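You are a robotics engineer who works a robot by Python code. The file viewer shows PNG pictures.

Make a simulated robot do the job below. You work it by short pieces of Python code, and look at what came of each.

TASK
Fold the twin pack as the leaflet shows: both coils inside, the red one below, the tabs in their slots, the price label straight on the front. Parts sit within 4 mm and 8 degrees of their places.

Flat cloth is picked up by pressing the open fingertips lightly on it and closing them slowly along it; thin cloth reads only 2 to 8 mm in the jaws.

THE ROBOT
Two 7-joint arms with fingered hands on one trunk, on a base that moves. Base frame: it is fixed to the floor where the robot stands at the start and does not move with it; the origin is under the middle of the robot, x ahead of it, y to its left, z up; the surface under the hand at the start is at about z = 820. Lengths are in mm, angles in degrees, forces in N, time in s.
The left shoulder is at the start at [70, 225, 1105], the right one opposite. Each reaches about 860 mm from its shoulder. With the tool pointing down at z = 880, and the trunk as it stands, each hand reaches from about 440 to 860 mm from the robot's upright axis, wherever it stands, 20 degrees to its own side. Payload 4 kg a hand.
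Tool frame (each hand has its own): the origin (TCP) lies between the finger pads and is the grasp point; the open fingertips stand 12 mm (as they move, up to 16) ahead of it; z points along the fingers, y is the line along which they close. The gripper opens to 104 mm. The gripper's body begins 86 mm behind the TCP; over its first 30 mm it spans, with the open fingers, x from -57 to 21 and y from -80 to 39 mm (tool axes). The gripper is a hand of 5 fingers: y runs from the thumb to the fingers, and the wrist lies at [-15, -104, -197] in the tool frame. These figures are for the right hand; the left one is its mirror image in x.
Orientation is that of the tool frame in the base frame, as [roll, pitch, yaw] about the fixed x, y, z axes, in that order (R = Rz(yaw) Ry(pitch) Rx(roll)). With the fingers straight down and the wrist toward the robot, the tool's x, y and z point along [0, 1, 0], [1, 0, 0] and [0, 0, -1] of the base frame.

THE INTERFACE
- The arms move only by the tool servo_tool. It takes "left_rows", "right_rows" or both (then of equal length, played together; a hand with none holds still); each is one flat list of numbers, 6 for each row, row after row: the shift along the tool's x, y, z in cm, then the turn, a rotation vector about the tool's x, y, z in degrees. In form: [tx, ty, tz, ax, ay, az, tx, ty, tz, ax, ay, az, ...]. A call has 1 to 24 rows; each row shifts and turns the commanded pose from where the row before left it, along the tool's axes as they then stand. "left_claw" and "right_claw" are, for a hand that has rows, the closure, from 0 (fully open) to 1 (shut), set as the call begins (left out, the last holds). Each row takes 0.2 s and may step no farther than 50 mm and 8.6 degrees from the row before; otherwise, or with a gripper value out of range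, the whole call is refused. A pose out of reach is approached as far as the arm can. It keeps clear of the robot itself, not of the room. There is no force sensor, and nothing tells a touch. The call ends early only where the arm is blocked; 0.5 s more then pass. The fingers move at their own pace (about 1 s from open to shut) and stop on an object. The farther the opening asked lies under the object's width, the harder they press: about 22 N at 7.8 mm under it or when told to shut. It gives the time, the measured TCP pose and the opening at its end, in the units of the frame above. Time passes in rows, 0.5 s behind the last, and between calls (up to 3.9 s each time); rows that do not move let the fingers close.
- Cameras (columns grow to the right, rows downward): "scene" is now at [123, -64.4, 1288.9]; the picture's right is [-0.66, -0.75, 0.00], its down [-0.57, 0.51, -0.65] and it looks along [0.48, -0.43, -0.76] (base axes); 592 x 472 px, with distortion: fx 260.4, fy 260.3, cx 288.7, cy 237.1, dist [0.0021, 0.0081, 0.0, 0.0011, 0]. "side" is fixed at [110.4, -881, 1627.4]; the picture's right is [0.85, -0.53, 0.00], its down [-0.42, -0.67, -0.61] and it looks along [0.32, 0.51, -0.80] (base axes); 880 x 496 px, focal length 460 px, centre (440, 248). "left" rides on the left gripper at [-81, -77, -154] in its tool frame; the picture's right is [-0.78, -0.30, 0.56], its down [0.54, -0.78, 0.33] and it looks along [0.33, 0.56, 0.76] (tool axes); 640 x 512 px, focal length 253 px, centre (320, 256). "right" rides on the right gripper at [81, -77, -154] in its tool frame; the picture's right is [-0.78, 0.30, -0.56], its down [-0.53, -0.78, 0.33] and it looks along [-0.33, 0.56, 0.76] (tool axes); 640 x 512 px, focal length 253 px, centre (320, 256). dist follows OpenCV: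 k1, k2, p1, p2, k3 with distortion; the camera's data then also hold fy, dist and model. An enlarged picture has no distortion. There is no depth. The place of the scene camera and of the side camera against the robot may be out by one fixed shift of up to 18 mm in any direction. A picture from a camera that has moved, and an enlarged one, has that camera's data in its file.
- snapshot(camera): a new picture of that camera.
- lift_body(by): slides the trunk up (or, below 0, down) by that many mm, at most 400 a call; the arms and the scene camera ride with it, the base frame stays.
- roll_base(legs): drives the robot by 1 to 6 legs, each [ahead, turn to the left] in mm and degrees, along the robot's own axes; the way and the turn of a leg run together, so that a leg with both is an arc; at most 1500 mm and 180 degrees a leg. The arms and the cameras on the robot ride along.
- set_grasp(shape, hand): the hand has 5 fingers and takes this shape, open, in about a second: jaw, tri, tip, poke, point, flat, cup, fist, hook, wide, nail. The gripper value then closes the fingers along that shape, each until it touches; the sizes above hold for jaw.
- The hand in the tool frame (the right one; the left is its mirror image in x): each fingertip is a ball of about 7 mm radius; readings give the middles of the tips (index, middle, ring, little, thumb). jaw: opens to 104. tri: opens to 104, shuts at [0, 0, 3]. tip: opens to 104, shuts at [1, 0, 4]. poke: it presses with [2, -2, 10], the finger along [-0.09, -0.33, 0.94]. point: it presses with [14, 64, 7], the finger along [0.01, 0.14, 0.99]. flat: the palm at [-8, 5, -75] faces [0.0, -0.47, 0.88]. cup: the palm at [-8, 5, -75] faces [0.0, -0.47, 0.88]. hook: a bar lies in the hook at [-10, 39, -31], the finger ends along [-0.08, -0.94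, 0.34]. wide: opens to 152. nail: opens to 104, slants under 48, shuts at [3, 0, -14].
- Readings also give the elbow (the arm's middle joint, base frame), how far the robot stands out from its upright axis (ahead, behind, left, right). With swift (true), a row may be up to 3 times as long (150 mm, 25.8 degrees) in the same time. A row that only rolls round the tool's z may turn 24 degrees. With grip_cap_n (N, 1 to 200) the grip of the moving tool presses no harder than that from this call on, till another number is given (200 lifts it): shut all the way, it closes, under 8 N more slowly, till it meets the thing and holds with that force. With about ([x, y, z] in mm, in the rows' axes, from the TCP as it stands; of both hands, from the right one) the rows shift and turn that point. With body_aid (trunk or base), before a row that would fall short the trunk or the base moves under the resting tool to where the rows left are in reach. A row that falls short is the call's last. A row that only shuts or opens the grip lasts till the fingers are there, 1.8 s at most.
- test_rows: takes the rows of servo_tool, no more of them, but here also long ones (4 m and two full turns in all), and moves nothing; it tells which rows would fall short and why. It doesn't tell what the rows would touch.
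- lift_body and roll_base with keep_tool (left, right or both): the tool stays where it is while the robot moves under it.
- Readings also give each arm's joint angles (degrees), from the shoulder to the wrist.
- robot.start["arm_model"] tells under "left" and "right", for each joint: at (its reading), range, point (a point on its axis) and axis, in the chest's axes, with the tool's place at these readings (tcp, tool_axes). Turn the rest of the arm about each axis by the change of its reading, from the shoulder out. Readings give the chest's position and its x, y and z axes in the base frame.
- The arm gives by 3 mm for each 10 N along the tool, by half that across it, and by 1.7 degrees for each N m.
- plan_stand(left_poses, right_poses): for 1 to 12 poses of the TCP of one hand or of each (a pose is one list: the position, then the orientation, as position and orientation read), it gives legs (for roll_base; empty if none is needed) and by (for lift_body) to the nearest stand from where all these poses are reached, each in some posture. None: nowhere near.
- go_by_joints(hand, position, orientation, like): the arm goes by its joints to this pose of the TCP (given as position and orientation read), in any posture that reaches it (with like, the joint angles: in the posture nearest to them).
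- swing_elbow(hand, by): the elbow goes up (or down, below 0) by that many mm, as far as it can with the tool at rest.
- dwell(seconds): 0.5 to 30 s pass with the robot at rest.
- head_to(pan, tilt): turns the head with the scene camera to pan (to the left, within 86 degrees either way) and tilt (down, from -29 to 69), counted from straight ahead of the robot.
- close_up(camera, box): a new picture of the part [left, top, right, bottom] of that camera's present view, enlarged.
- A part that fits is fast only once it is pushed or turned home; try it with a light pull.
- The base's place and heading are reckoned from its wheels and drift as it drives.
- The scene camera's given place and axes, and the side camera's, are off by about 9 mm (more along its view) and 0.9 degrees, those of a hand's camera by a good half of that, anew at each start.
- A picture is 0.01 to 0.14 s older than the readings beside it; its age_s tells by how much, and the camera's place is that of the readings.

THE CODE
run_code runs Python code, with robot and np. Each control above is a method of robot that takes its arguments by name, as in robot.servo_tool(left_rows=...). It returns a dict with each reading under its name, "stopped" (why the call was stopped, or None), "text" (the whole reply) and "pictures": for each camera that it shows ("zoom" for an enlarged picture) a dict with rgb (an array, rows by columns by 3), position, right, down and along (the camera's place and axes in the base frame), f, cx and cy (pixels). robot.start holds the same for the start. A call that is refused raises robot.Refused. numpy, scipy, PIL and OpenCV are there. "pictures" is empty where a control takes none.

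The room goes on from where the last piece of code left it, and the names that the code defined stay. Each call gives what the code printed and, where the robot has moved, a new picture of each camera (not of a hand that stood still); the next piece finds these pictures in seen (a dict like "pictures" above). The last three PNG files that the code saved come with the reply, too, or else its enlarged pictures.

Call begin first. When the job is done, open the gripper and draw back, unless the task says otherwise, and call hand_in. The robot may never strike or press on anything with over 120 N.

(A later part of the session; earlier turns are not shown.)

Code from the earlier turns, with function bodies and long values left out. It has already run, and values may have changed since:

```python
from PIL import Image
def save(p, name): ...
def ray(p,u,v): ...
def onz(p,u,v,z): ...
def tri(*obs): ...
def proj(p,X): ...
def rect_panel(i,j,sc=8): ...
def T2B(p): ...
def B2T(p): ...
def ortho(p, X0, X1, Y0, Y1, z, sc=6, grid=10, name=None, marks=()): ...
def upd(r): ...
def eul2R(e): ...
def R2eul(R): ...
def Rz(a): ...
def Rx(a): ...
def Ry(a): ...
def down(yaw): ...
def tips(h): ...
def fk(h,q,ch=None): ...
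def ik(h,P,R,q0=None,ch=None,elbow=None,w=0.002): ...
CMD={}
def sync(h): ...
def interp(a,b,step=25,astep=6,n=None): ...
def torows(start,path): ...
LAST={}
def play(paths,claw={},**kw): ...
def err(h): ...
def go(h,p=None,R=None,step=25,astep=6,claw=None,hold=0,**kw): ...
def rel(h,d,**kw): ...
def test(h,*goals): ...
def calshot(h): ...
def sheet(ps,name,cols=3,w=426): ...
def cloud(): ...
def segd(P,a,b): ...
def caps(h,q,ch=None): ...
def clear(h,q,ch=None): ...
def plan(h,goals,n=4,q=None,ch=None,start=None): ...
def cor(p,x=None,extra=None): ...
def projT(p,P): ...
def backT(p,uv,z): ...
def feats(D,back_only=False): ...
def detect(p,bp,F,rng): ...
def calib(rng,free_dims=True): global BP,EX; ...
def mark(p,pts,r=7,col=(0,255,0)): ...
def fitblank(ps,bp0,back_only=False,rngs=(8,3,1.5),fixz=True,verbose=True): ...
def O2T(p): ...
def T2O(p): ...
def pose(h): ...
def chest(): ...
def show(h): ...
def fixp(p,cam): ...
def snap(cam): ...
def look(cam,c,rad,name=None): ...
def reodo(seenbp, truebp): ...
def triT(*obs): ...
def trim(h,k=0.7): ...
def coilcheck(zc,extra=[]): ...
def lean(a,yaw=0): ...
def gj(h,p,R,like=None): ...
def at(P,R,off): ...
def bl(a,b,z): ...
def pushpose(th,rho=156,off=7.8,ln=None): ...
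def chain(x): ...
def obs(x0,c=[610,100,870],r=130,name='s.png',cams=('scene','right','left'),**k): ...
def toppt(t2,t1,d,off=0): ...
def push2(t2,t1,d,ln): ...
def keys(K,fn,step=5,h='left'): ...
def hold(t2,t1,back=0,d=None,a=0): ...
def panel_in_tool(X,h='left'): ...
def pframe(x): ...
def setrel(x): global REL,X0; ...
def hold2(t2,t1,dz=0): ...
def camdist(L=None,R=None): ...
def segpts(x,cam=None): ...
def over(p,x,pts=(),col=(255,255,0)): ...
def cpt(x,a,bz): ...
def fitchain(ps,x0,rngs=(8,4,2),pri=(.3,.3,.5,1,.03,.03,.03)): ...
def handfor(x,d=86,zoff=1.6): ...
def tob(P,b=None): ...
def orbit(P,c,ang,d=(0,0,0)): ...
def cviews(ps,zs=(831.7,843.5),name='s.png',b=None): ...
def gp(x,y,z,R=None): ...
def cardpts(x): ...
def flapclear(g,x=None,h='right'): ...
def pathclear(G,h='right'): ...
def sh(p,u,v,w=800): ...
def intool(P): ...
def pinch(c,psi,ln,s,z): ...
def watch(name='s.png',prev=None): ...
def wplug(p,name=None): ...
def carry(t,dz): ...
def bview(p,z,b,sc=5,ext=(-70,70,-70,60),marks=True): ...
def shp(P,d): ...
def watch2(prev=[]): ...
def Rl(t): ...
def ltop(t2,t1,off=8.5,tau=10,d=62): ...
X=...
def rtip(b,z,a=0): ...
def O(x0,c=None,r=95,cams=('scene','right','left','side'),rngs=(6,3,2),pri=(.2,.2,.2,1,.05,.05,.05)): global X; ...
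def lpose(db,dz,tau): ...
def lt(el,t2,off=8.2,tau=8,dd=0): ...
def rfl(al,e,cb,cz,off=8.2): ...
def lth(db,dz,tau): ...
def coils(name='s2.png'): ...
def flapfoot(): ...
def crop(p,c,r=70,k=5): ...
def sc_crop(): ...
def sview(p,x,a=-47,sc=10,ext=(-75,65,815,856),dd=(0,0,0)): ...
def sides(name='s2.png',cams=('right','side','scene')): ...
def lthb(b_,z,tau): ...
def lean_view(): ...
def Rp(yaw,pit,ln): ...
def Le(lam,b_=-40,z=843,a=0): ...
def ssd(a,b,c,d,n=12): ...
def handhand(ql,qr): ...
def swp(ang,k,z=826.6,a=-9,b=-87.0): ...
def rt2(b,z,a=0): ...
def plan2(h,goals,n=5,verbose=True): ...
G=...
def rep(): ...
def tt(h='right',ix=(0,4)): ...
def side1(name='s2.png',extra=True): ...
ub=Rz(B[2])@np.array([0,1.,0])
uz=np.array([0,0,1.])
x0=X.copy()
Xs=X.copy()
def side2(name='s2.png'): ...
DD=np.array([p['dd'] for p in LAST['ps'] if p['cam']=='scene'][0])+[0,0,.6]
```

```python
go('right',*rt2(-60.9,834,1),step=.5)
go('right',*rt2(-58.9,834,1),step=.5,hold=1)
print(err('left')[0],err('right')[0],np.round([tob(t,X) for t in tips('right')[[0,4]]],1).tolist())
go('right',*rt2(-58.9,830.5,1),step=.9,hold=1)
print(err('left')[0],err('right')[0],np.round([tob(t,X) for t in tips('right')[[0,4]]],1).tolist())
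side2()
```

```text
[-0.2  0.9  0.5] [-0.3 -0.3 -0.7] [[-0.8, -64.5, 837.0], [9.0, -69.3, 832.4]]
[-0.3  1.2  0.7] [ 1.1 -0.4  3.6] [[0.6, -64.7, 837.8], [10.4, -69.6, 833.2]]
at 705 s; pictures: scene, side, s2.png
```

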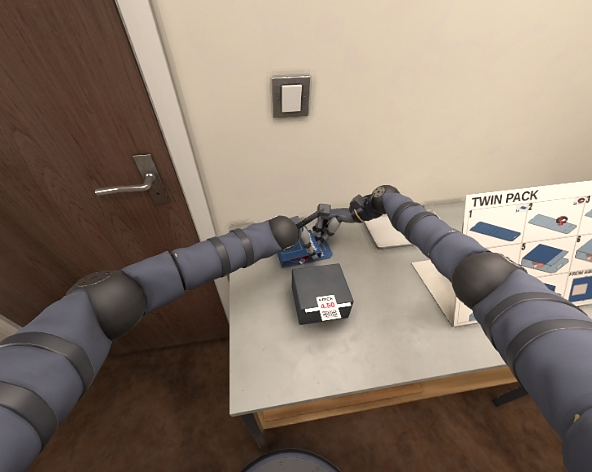

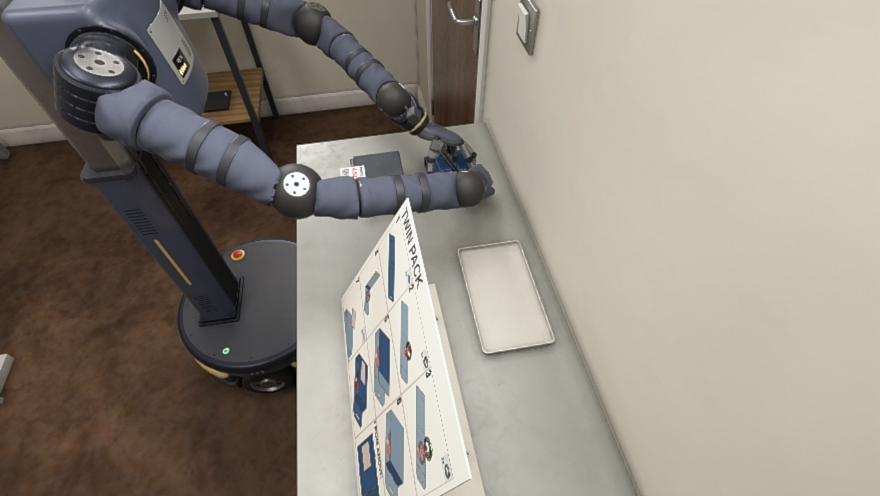

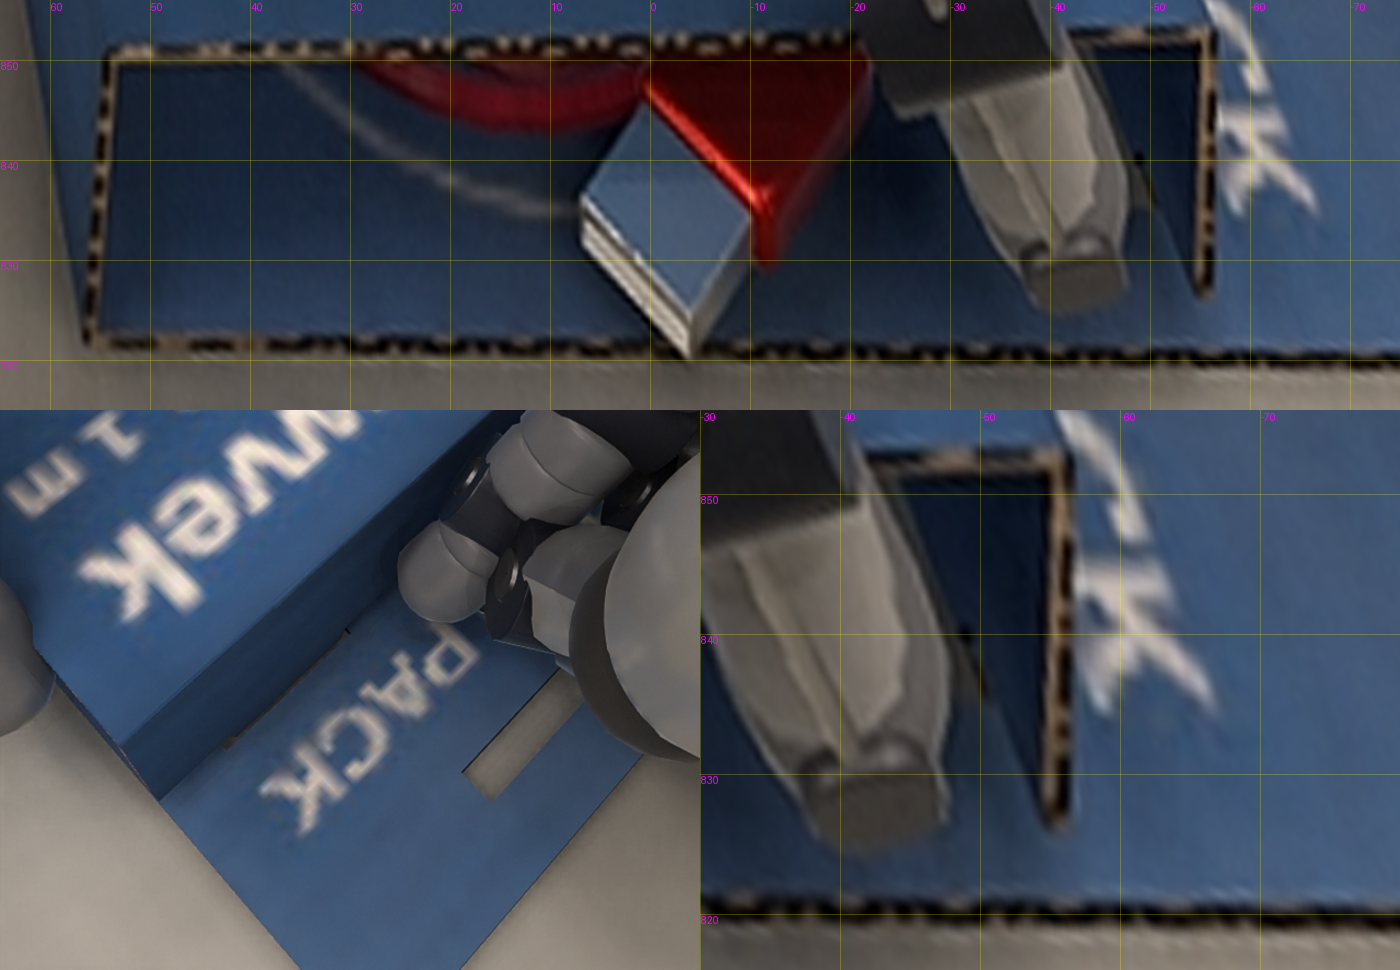

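```python
Xs[:2]+=2.8*ub[:2]
rel('left',2.4*ub+2.5*uz,step=.8)
side2('s1.png')
go('right',*rt2(-58.9,838,1),step=1.2,hold=1)
go('right',*rt2(-57.2,838,1),step=.5,hold=1)
print(err('left')[0],err('right')[0],np.round([tob(t,Xs) for t in tips('right')[[0,4]]],1).tolist())
side2()
```

```text
[-0.5  0.2 -0.4] [-0.2  1.1 -0.7] [[0.3, -63.8, 841.0], [9.1, -69.9, 834.7]]
at 710 s; pictures: scene, right, side, s1.png, s2.png
```

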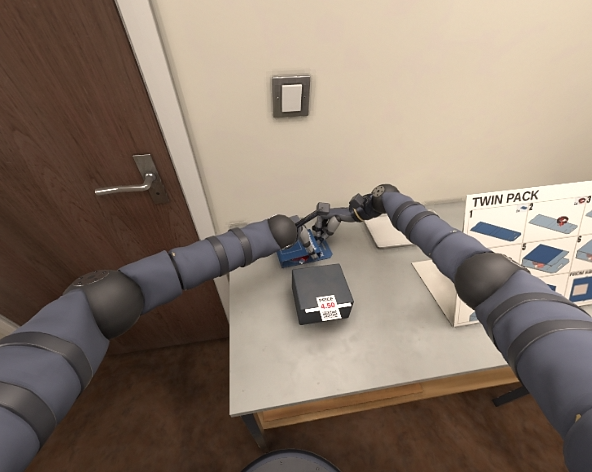

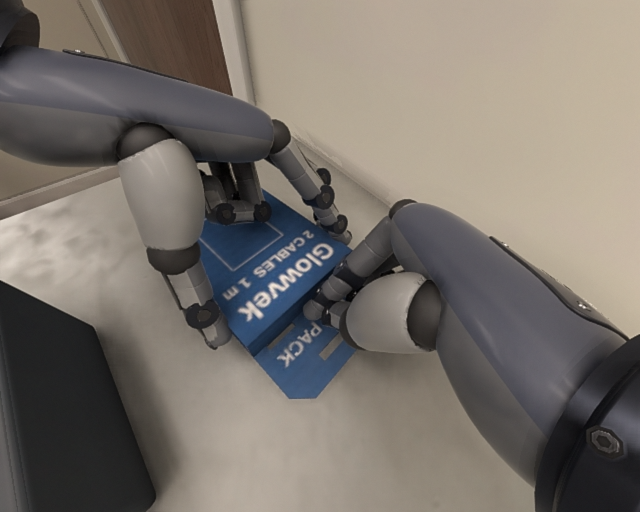

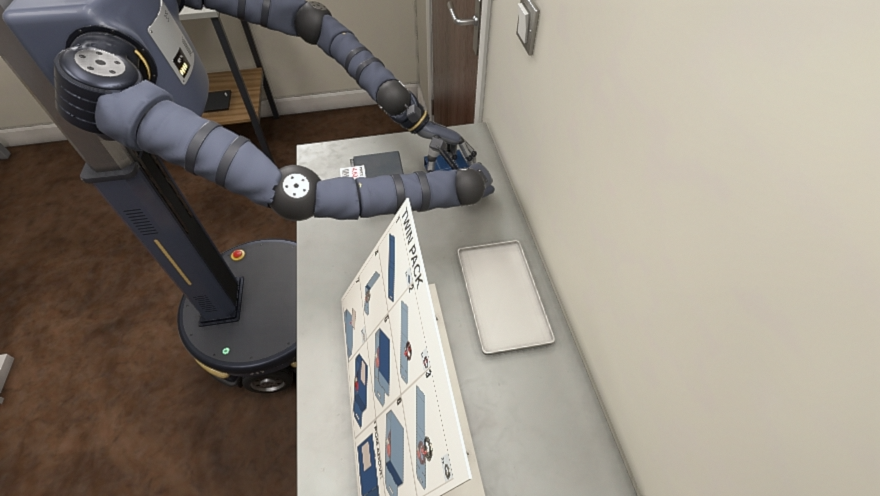

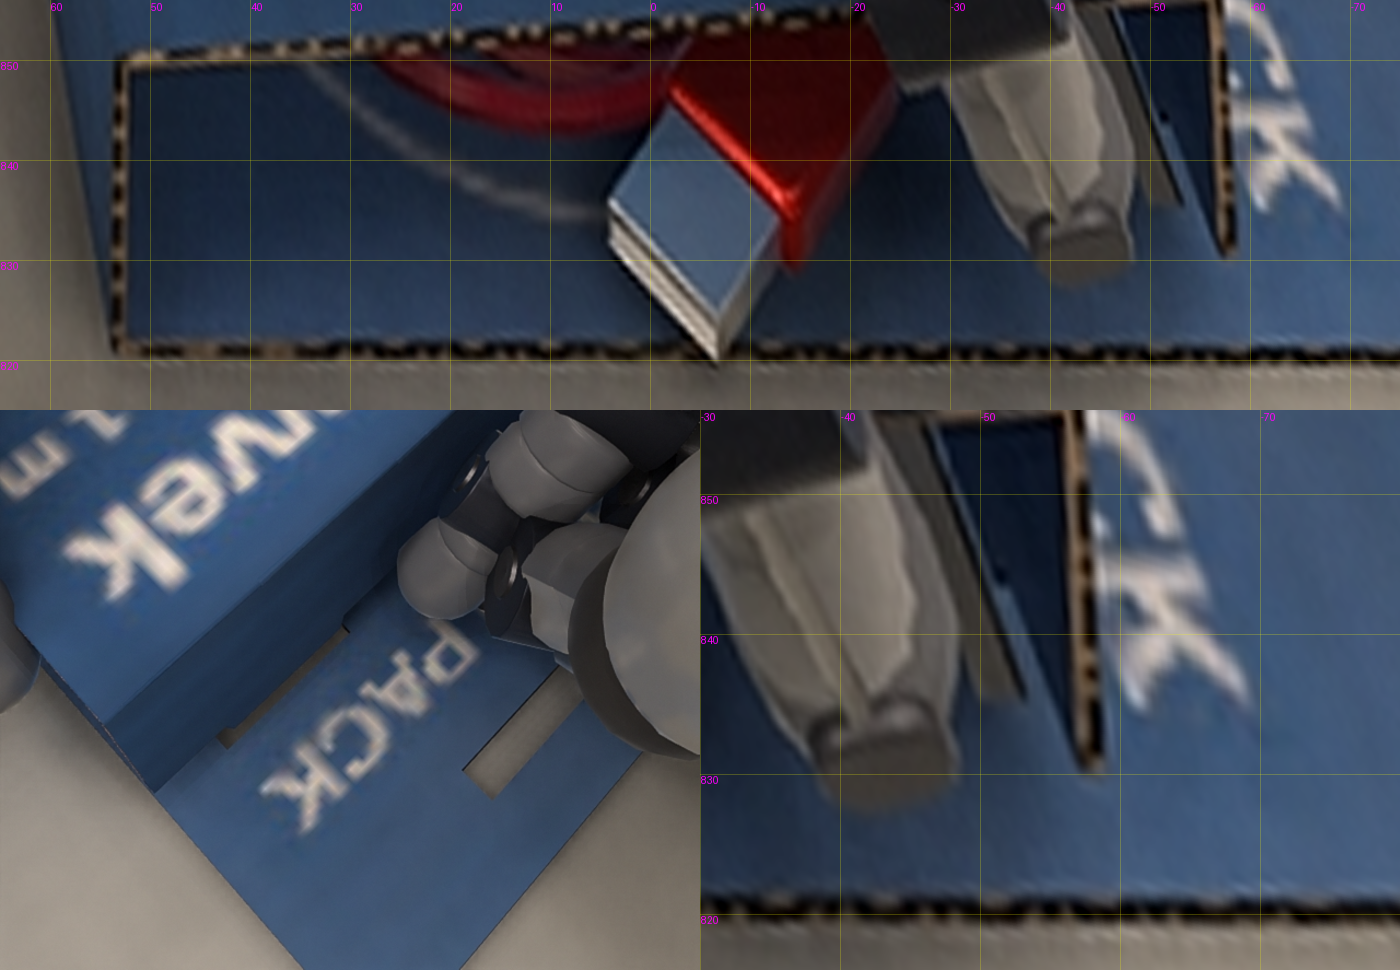

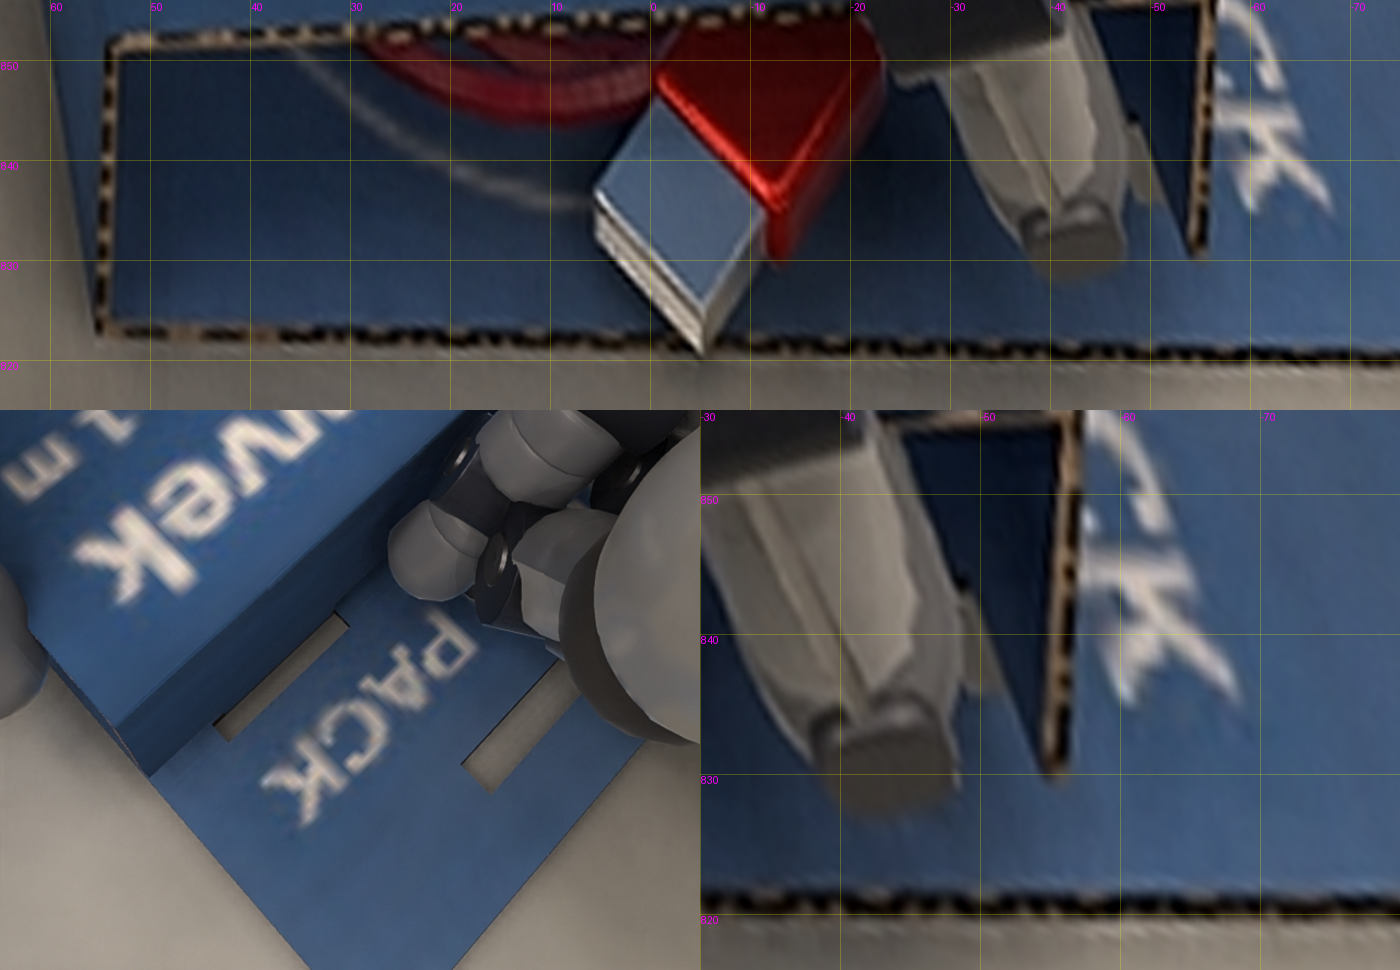

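```python
Xs[:2]+=1.5*ub[:2]
L1=CMD['left']
pr=interp(CMD['right'],rt2(-57.2,831.5,1),1.0)
pl=[(L1[0]-3*uz*(k+1)/len(pr),L1[1]) for k in range(len(pr))]
play({'left':pl+[pl[-1]],'right':pr+[pr[-1]]})
print(err('left')[0],err('right')[0],np.round([tob(t,Xs) for t in tips('right')[[0,4]]],1).tolist())
side2()
```

```text
[-0.6  0.8  0.9] [-0.2  0.1  3.5] [[0.1, -66.2, 838.7], [8.1, -71.3, 832.9]]
at 713 s; pictures: scene, side, s2.png
```

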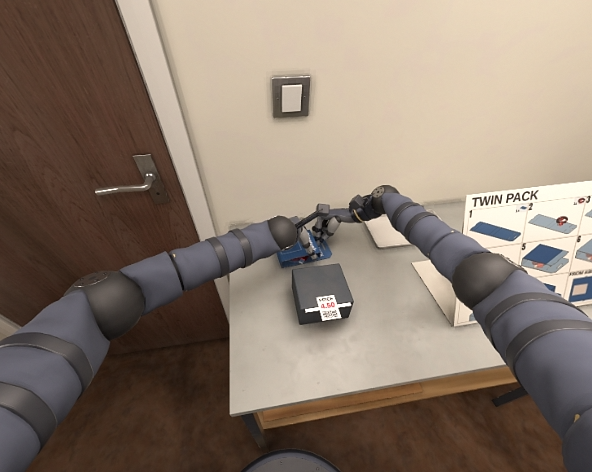

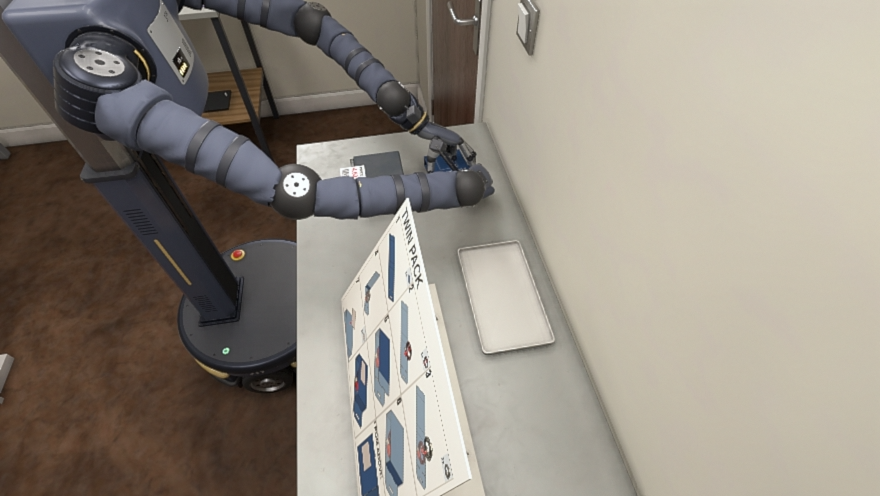

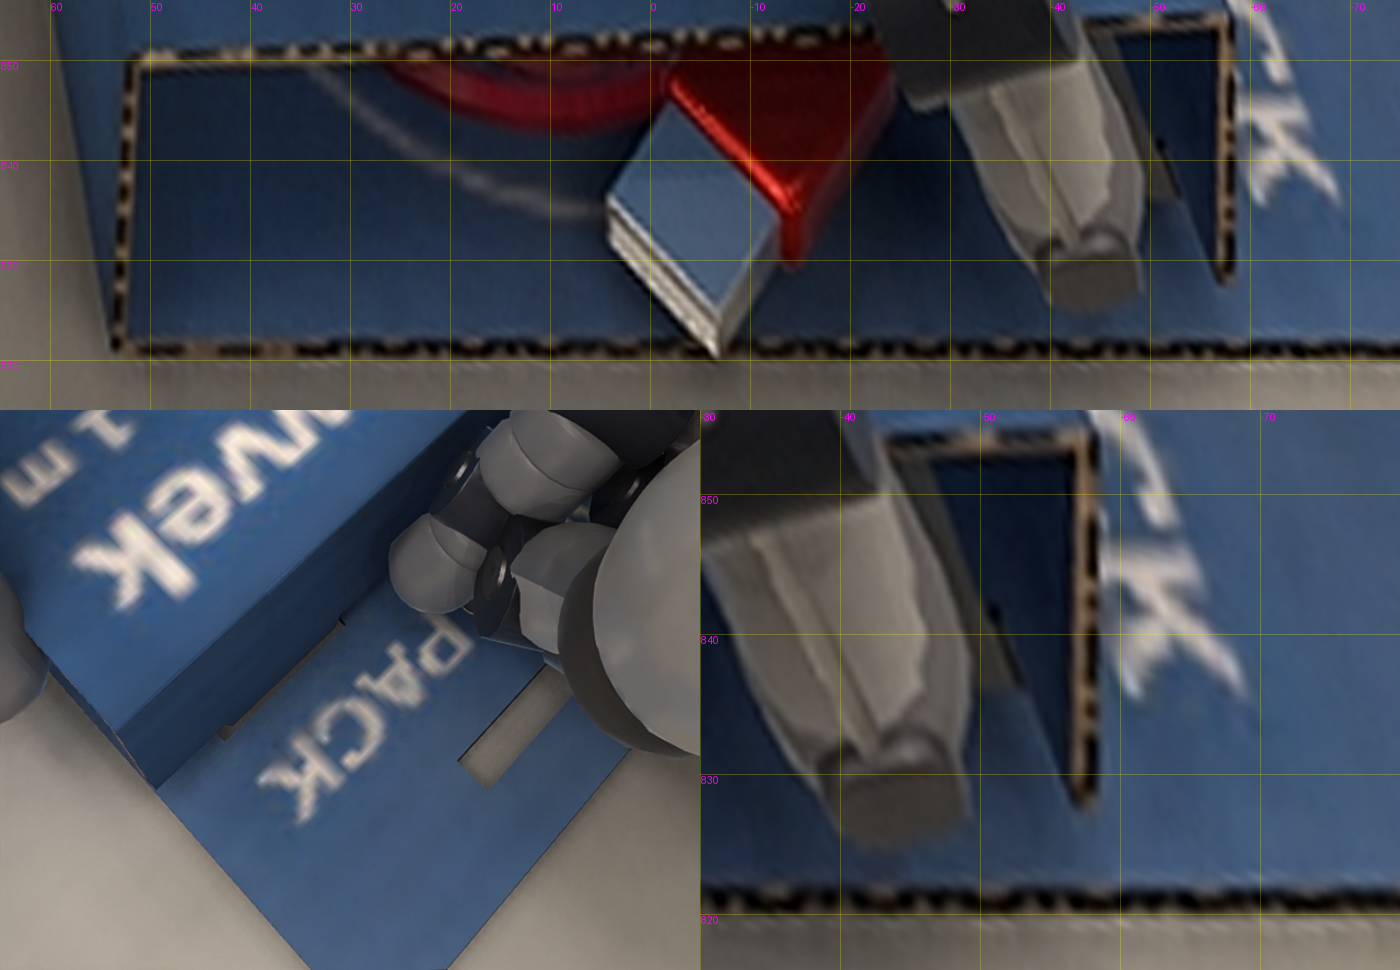

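```python
rel('left',0.4*ub-2.6*uz,step=.5)
print(err('left')[0],err('right')[0])
side2()
```

```text
[-1.4  0.8  0.2] [-0.1  0.2  3.5]
at 715 s; pictures: scene, side, s2.png
```

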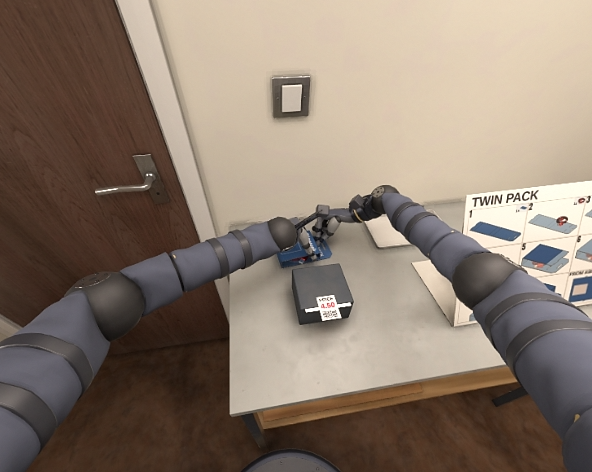

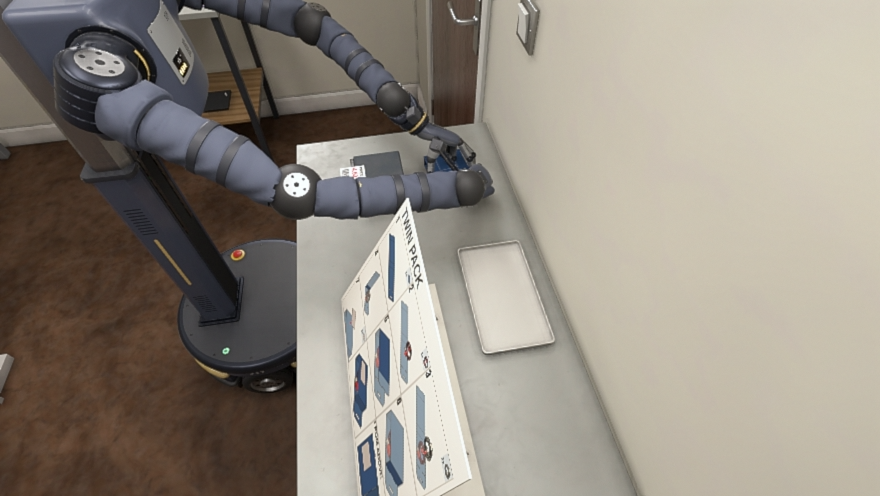

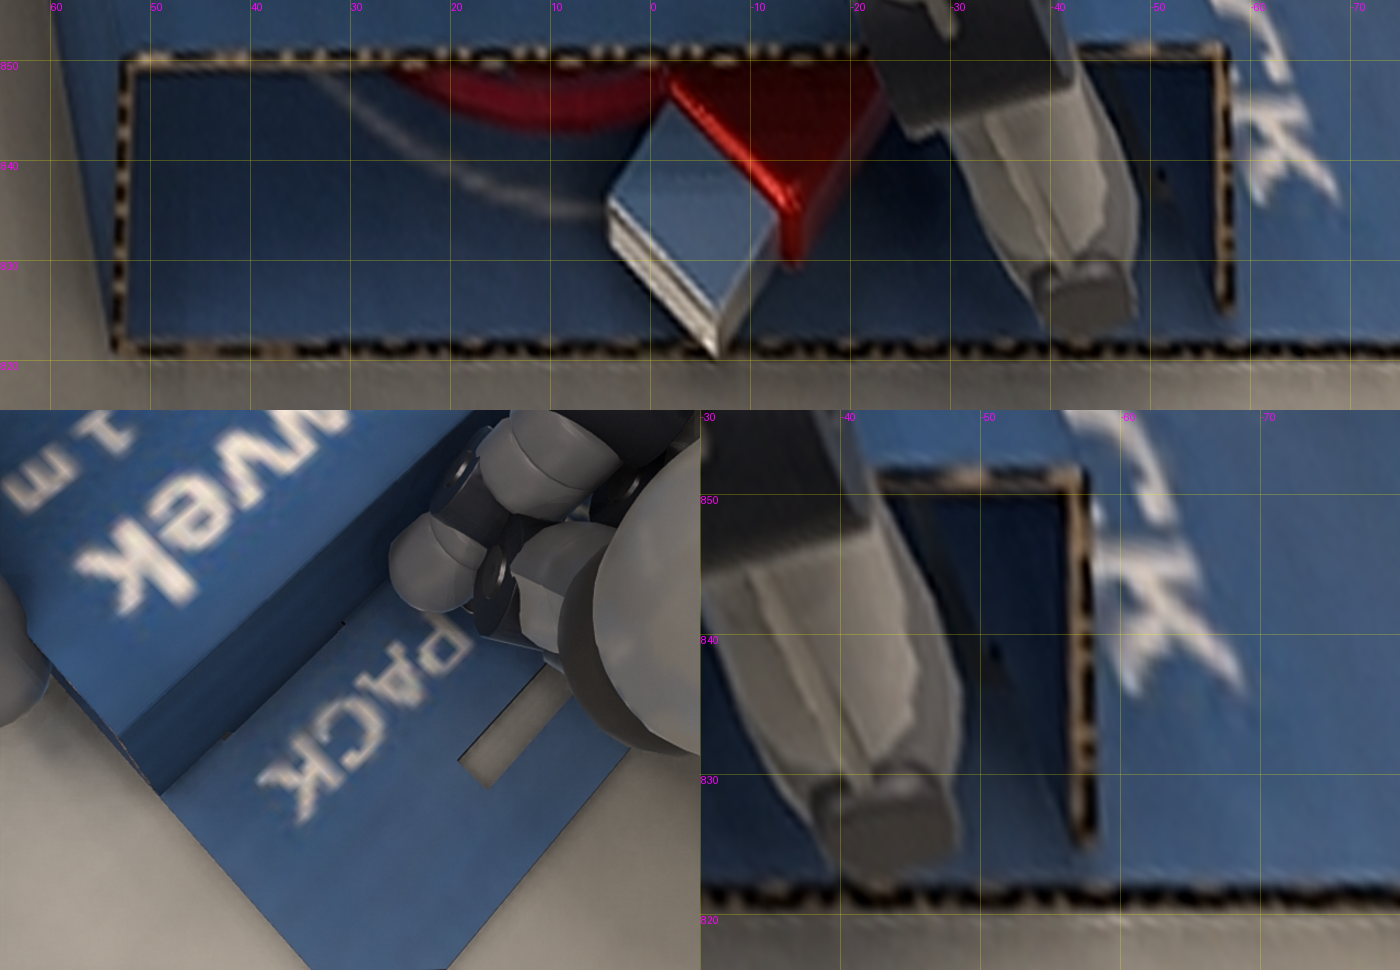

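```python
rel('left',0.2*ub-2.2*uz,step=.45)
print(err('left')[0],err('right')[0])
side2()
```

```text
[0.5 0.8 0.4] [-0.2  0.   3.5]
at 716 s; pictures: scene, side, s2.png
```

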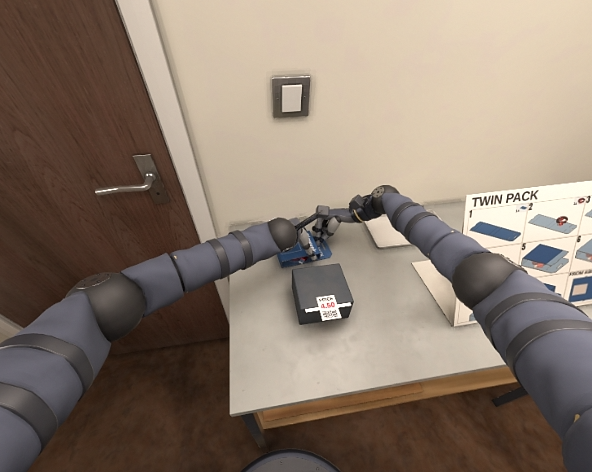

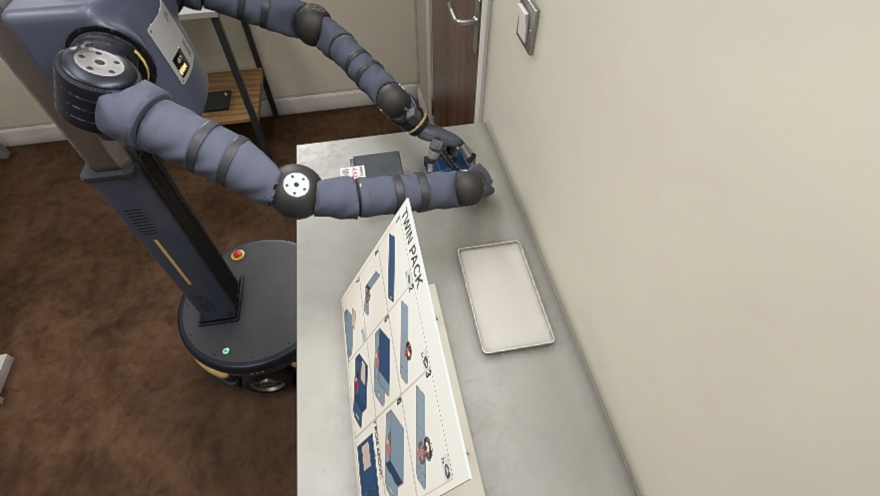

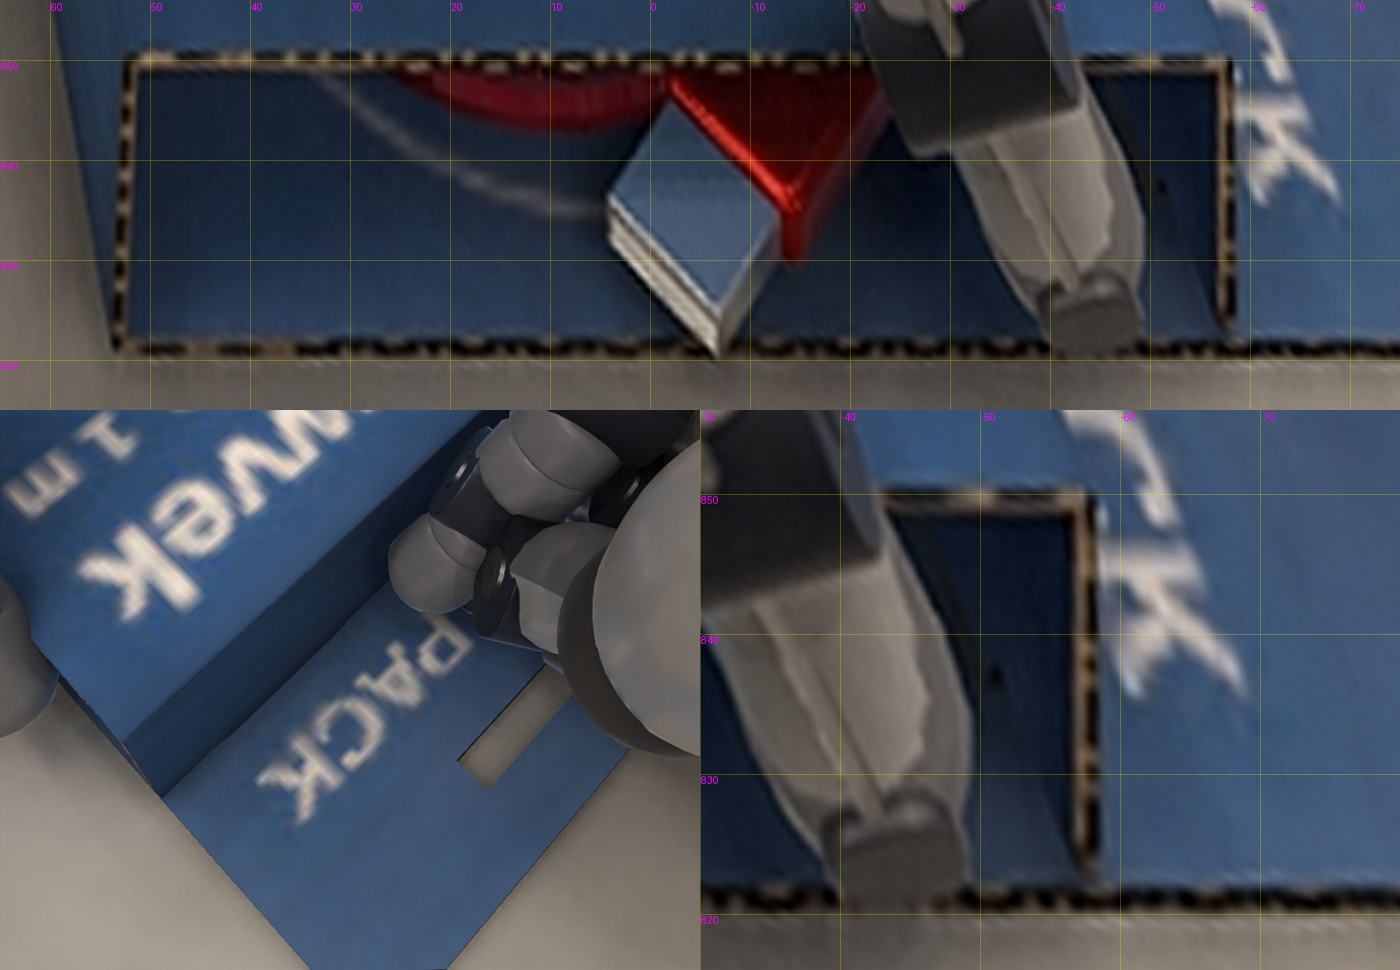

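```python
rel('left',-1.5*uz,step=.5)
print(err('left')[0],err('right')[0])
go('right',*rt2(-57.7,837,1),step=1.2)
go('right',*rt2(-64,840,1),step=1.5)
print(err('left')[0],err('right')[0])
side2()
```

```text
[0.3 1.2 1.6] [-0.2  0.1  3.5]
[-0.8  1.2  1.7] [-0.   1.3 -0.9]
at 720 s; pictures: scene, right, side, s2.png
```

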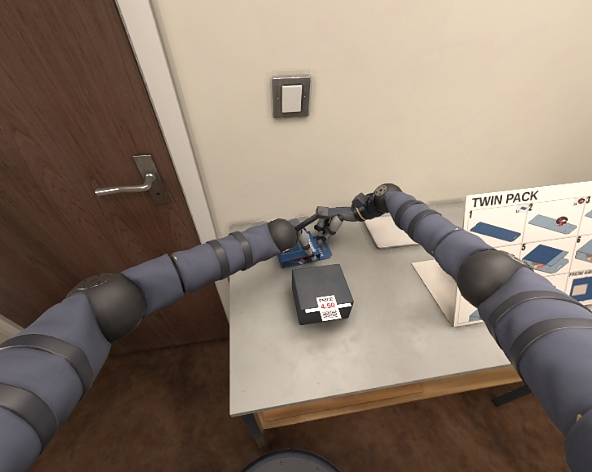

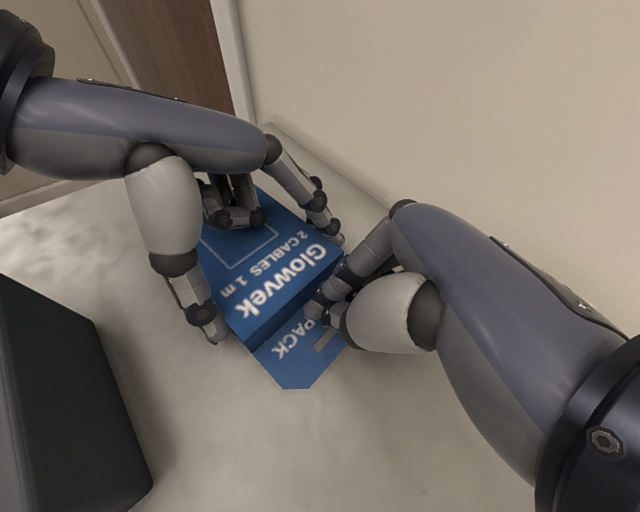

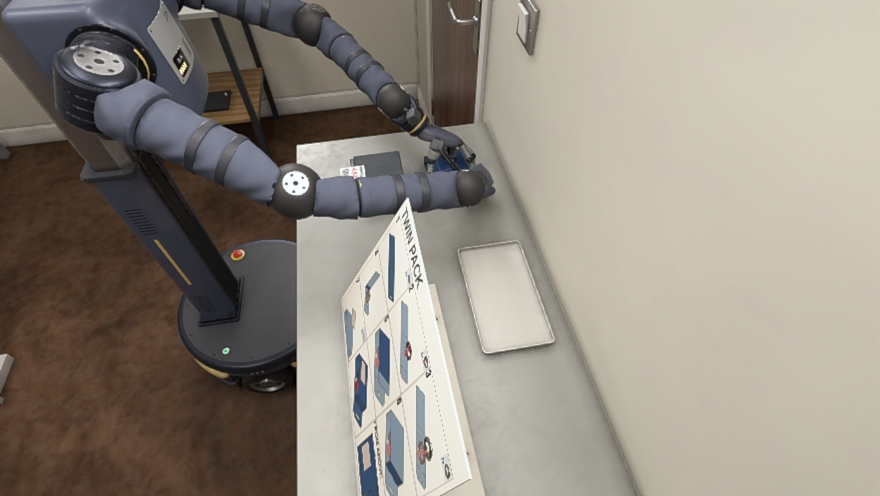

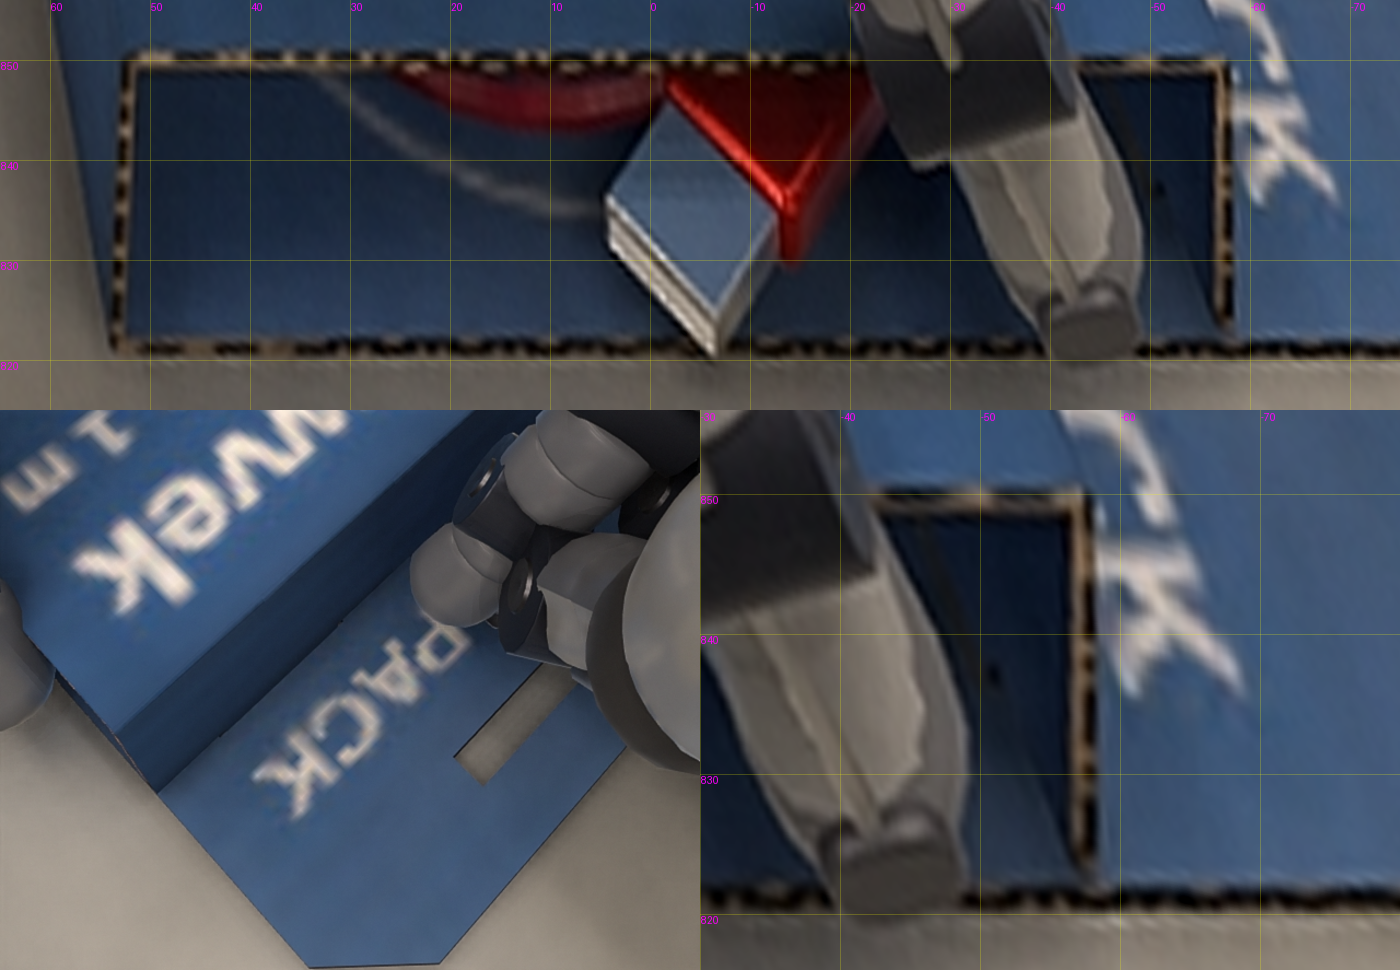

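```python
go('right',*rt2(-66,848,1),step=2)
rel('left',5.5*uz,step=.7)
print(err('left')[0],err('right')[0])
side2()
```

```text
[-0.2  1.   0.6] [-0.2  0.9 -1.2]
at 726 s; pictures: scene, right, left, side, s2.png
```

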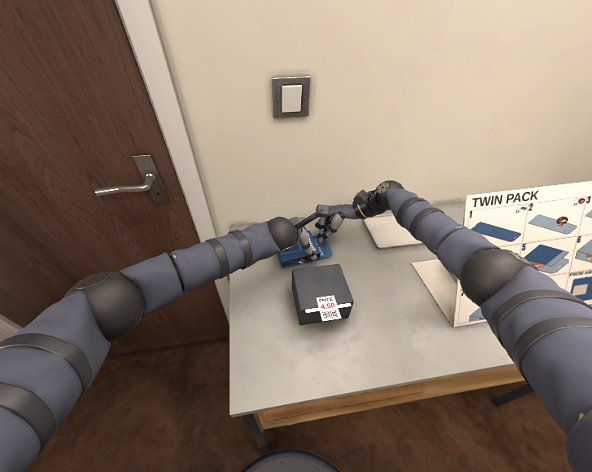

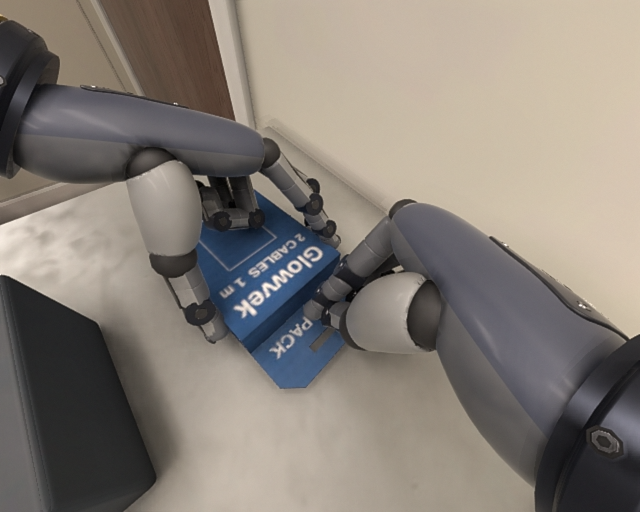

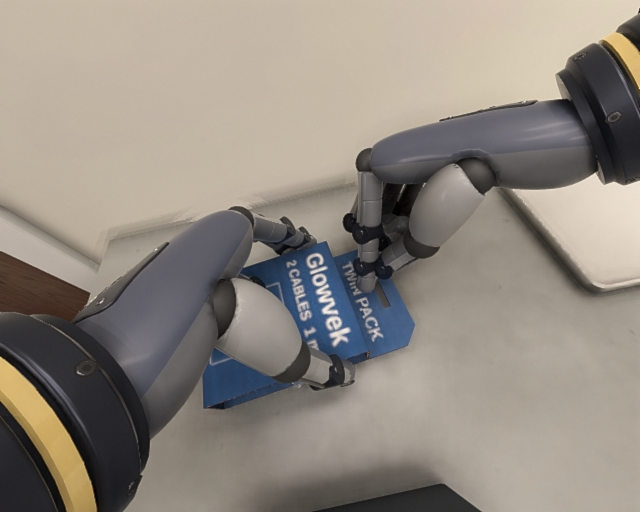

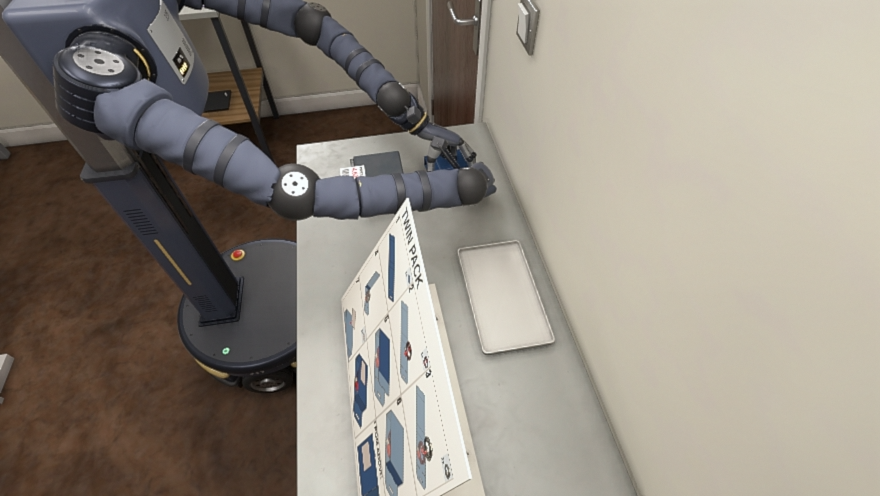

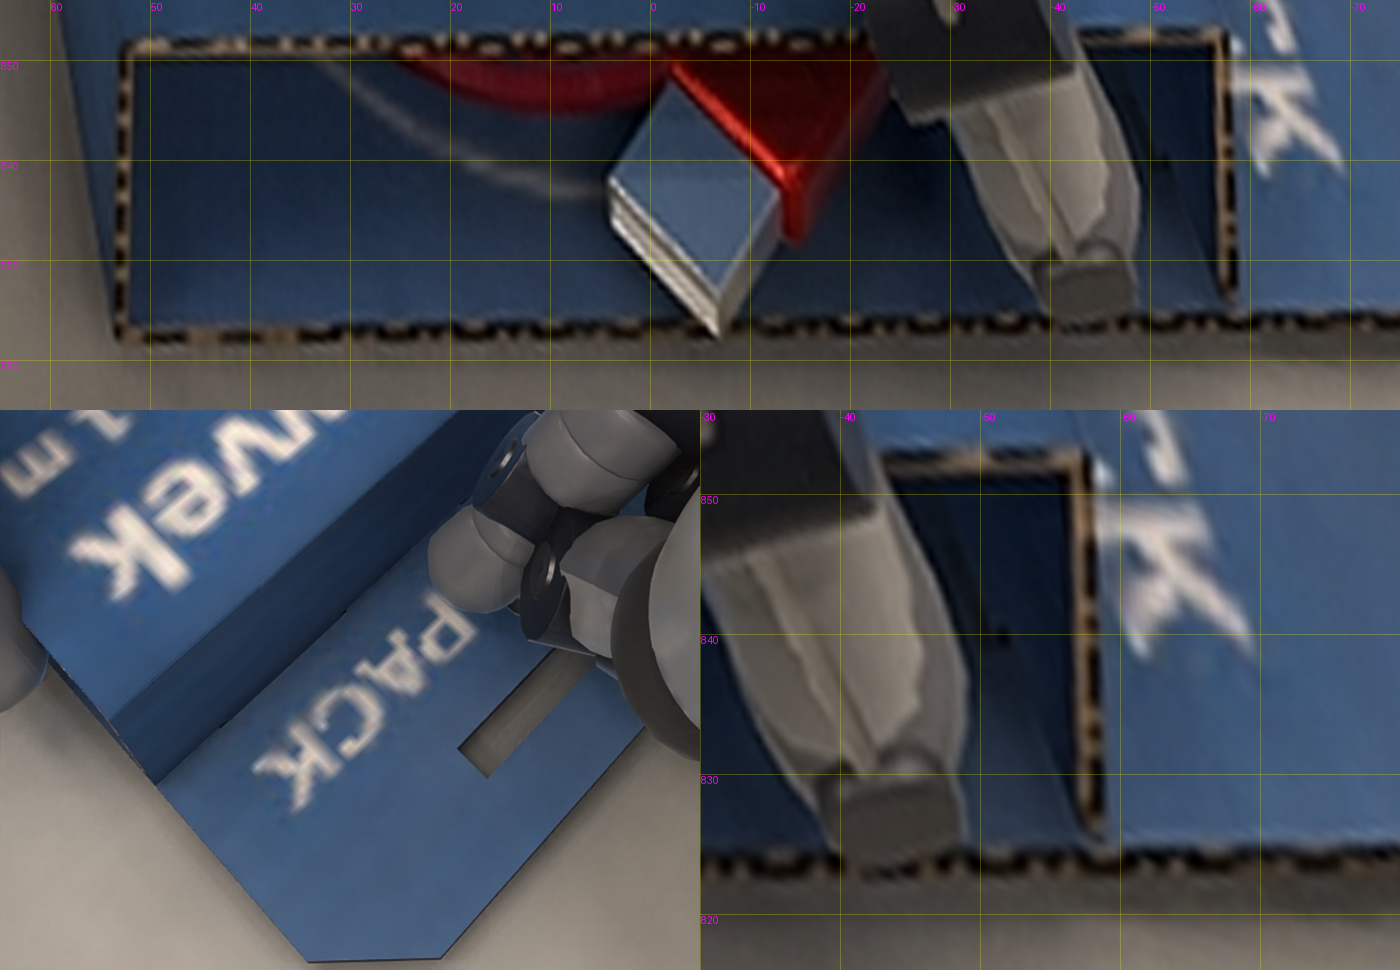

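```python
rel('left',-3.3*uz,step=.6)
for g in [G[3],G[2],G[1],G[0],((470,-122,925),lean(-5))]:
    go('right',*g,step=12,astep=3)
    if rep()<8: print('stop');break
x0=Xs.copy();x0[4:7]=[92,88,90]
O(x0);print(X);sides()
```

```text
(17, 'fore') (28, 'cam', 'cam') Lerr [-0.8  1.   0.5] Rerr [-2.2  1.2 -2.4] [ 62.  33. -60.  52. 104. -59. -20.]
(23, 'fore') (42, 'cam', 'cam') Lerr [-0.8  1.   0.6] Rerr [-1.   1.5 -2.6] [ 66.  41. -65.  70.  93. -53.   2.]
(47, 'fore') (56, 'cam', 'cam') Lerr [-0.9  1.2  0.8] Rerr [-0.5  1.  -1.2] [ 68.  51. -69.  88.  75. -52.  30.]
(72, 'wrist') (66, 'cam', 'palm') Lerr [-0.8  1.   0.6] Rerr [-1.9  1.2 -0. ] [ 66.  62. -70. 104.  66. -54.  45.]
(78, 'wrist') (85, 'cam', 'cam') Lerr [-0.7  1.   0.6] Rerr [-0.4  2.9  0.9] [ 61.  69. -72. 118.  49. -59.  57.]
chain [604.2, 52.7, 5.7, -0.2, 92.2, 88.0, 90.5, 0.2] n [76, 88, 67, 69] rms 0.68 cam [0.1, -0.2, -0.5, -1.0, 0.2, -0.7, -0.2, 1.2, 0.3, 0.2, -0.2, -0.2]
c1 [ 52.2 849.4] c3 [-57.8 849.5] tab [-57.6 819.9] R [-154.6 -154.3  925.2] L [ 52.  -41.6 847.6] [-52.9 -37.4 844.2]
[604.2  52.7   5.7  -0.2  92.2  88.   90.5   0.2]
at 740 s; pictures: scene, right, left, side, s.png, s2.png
```

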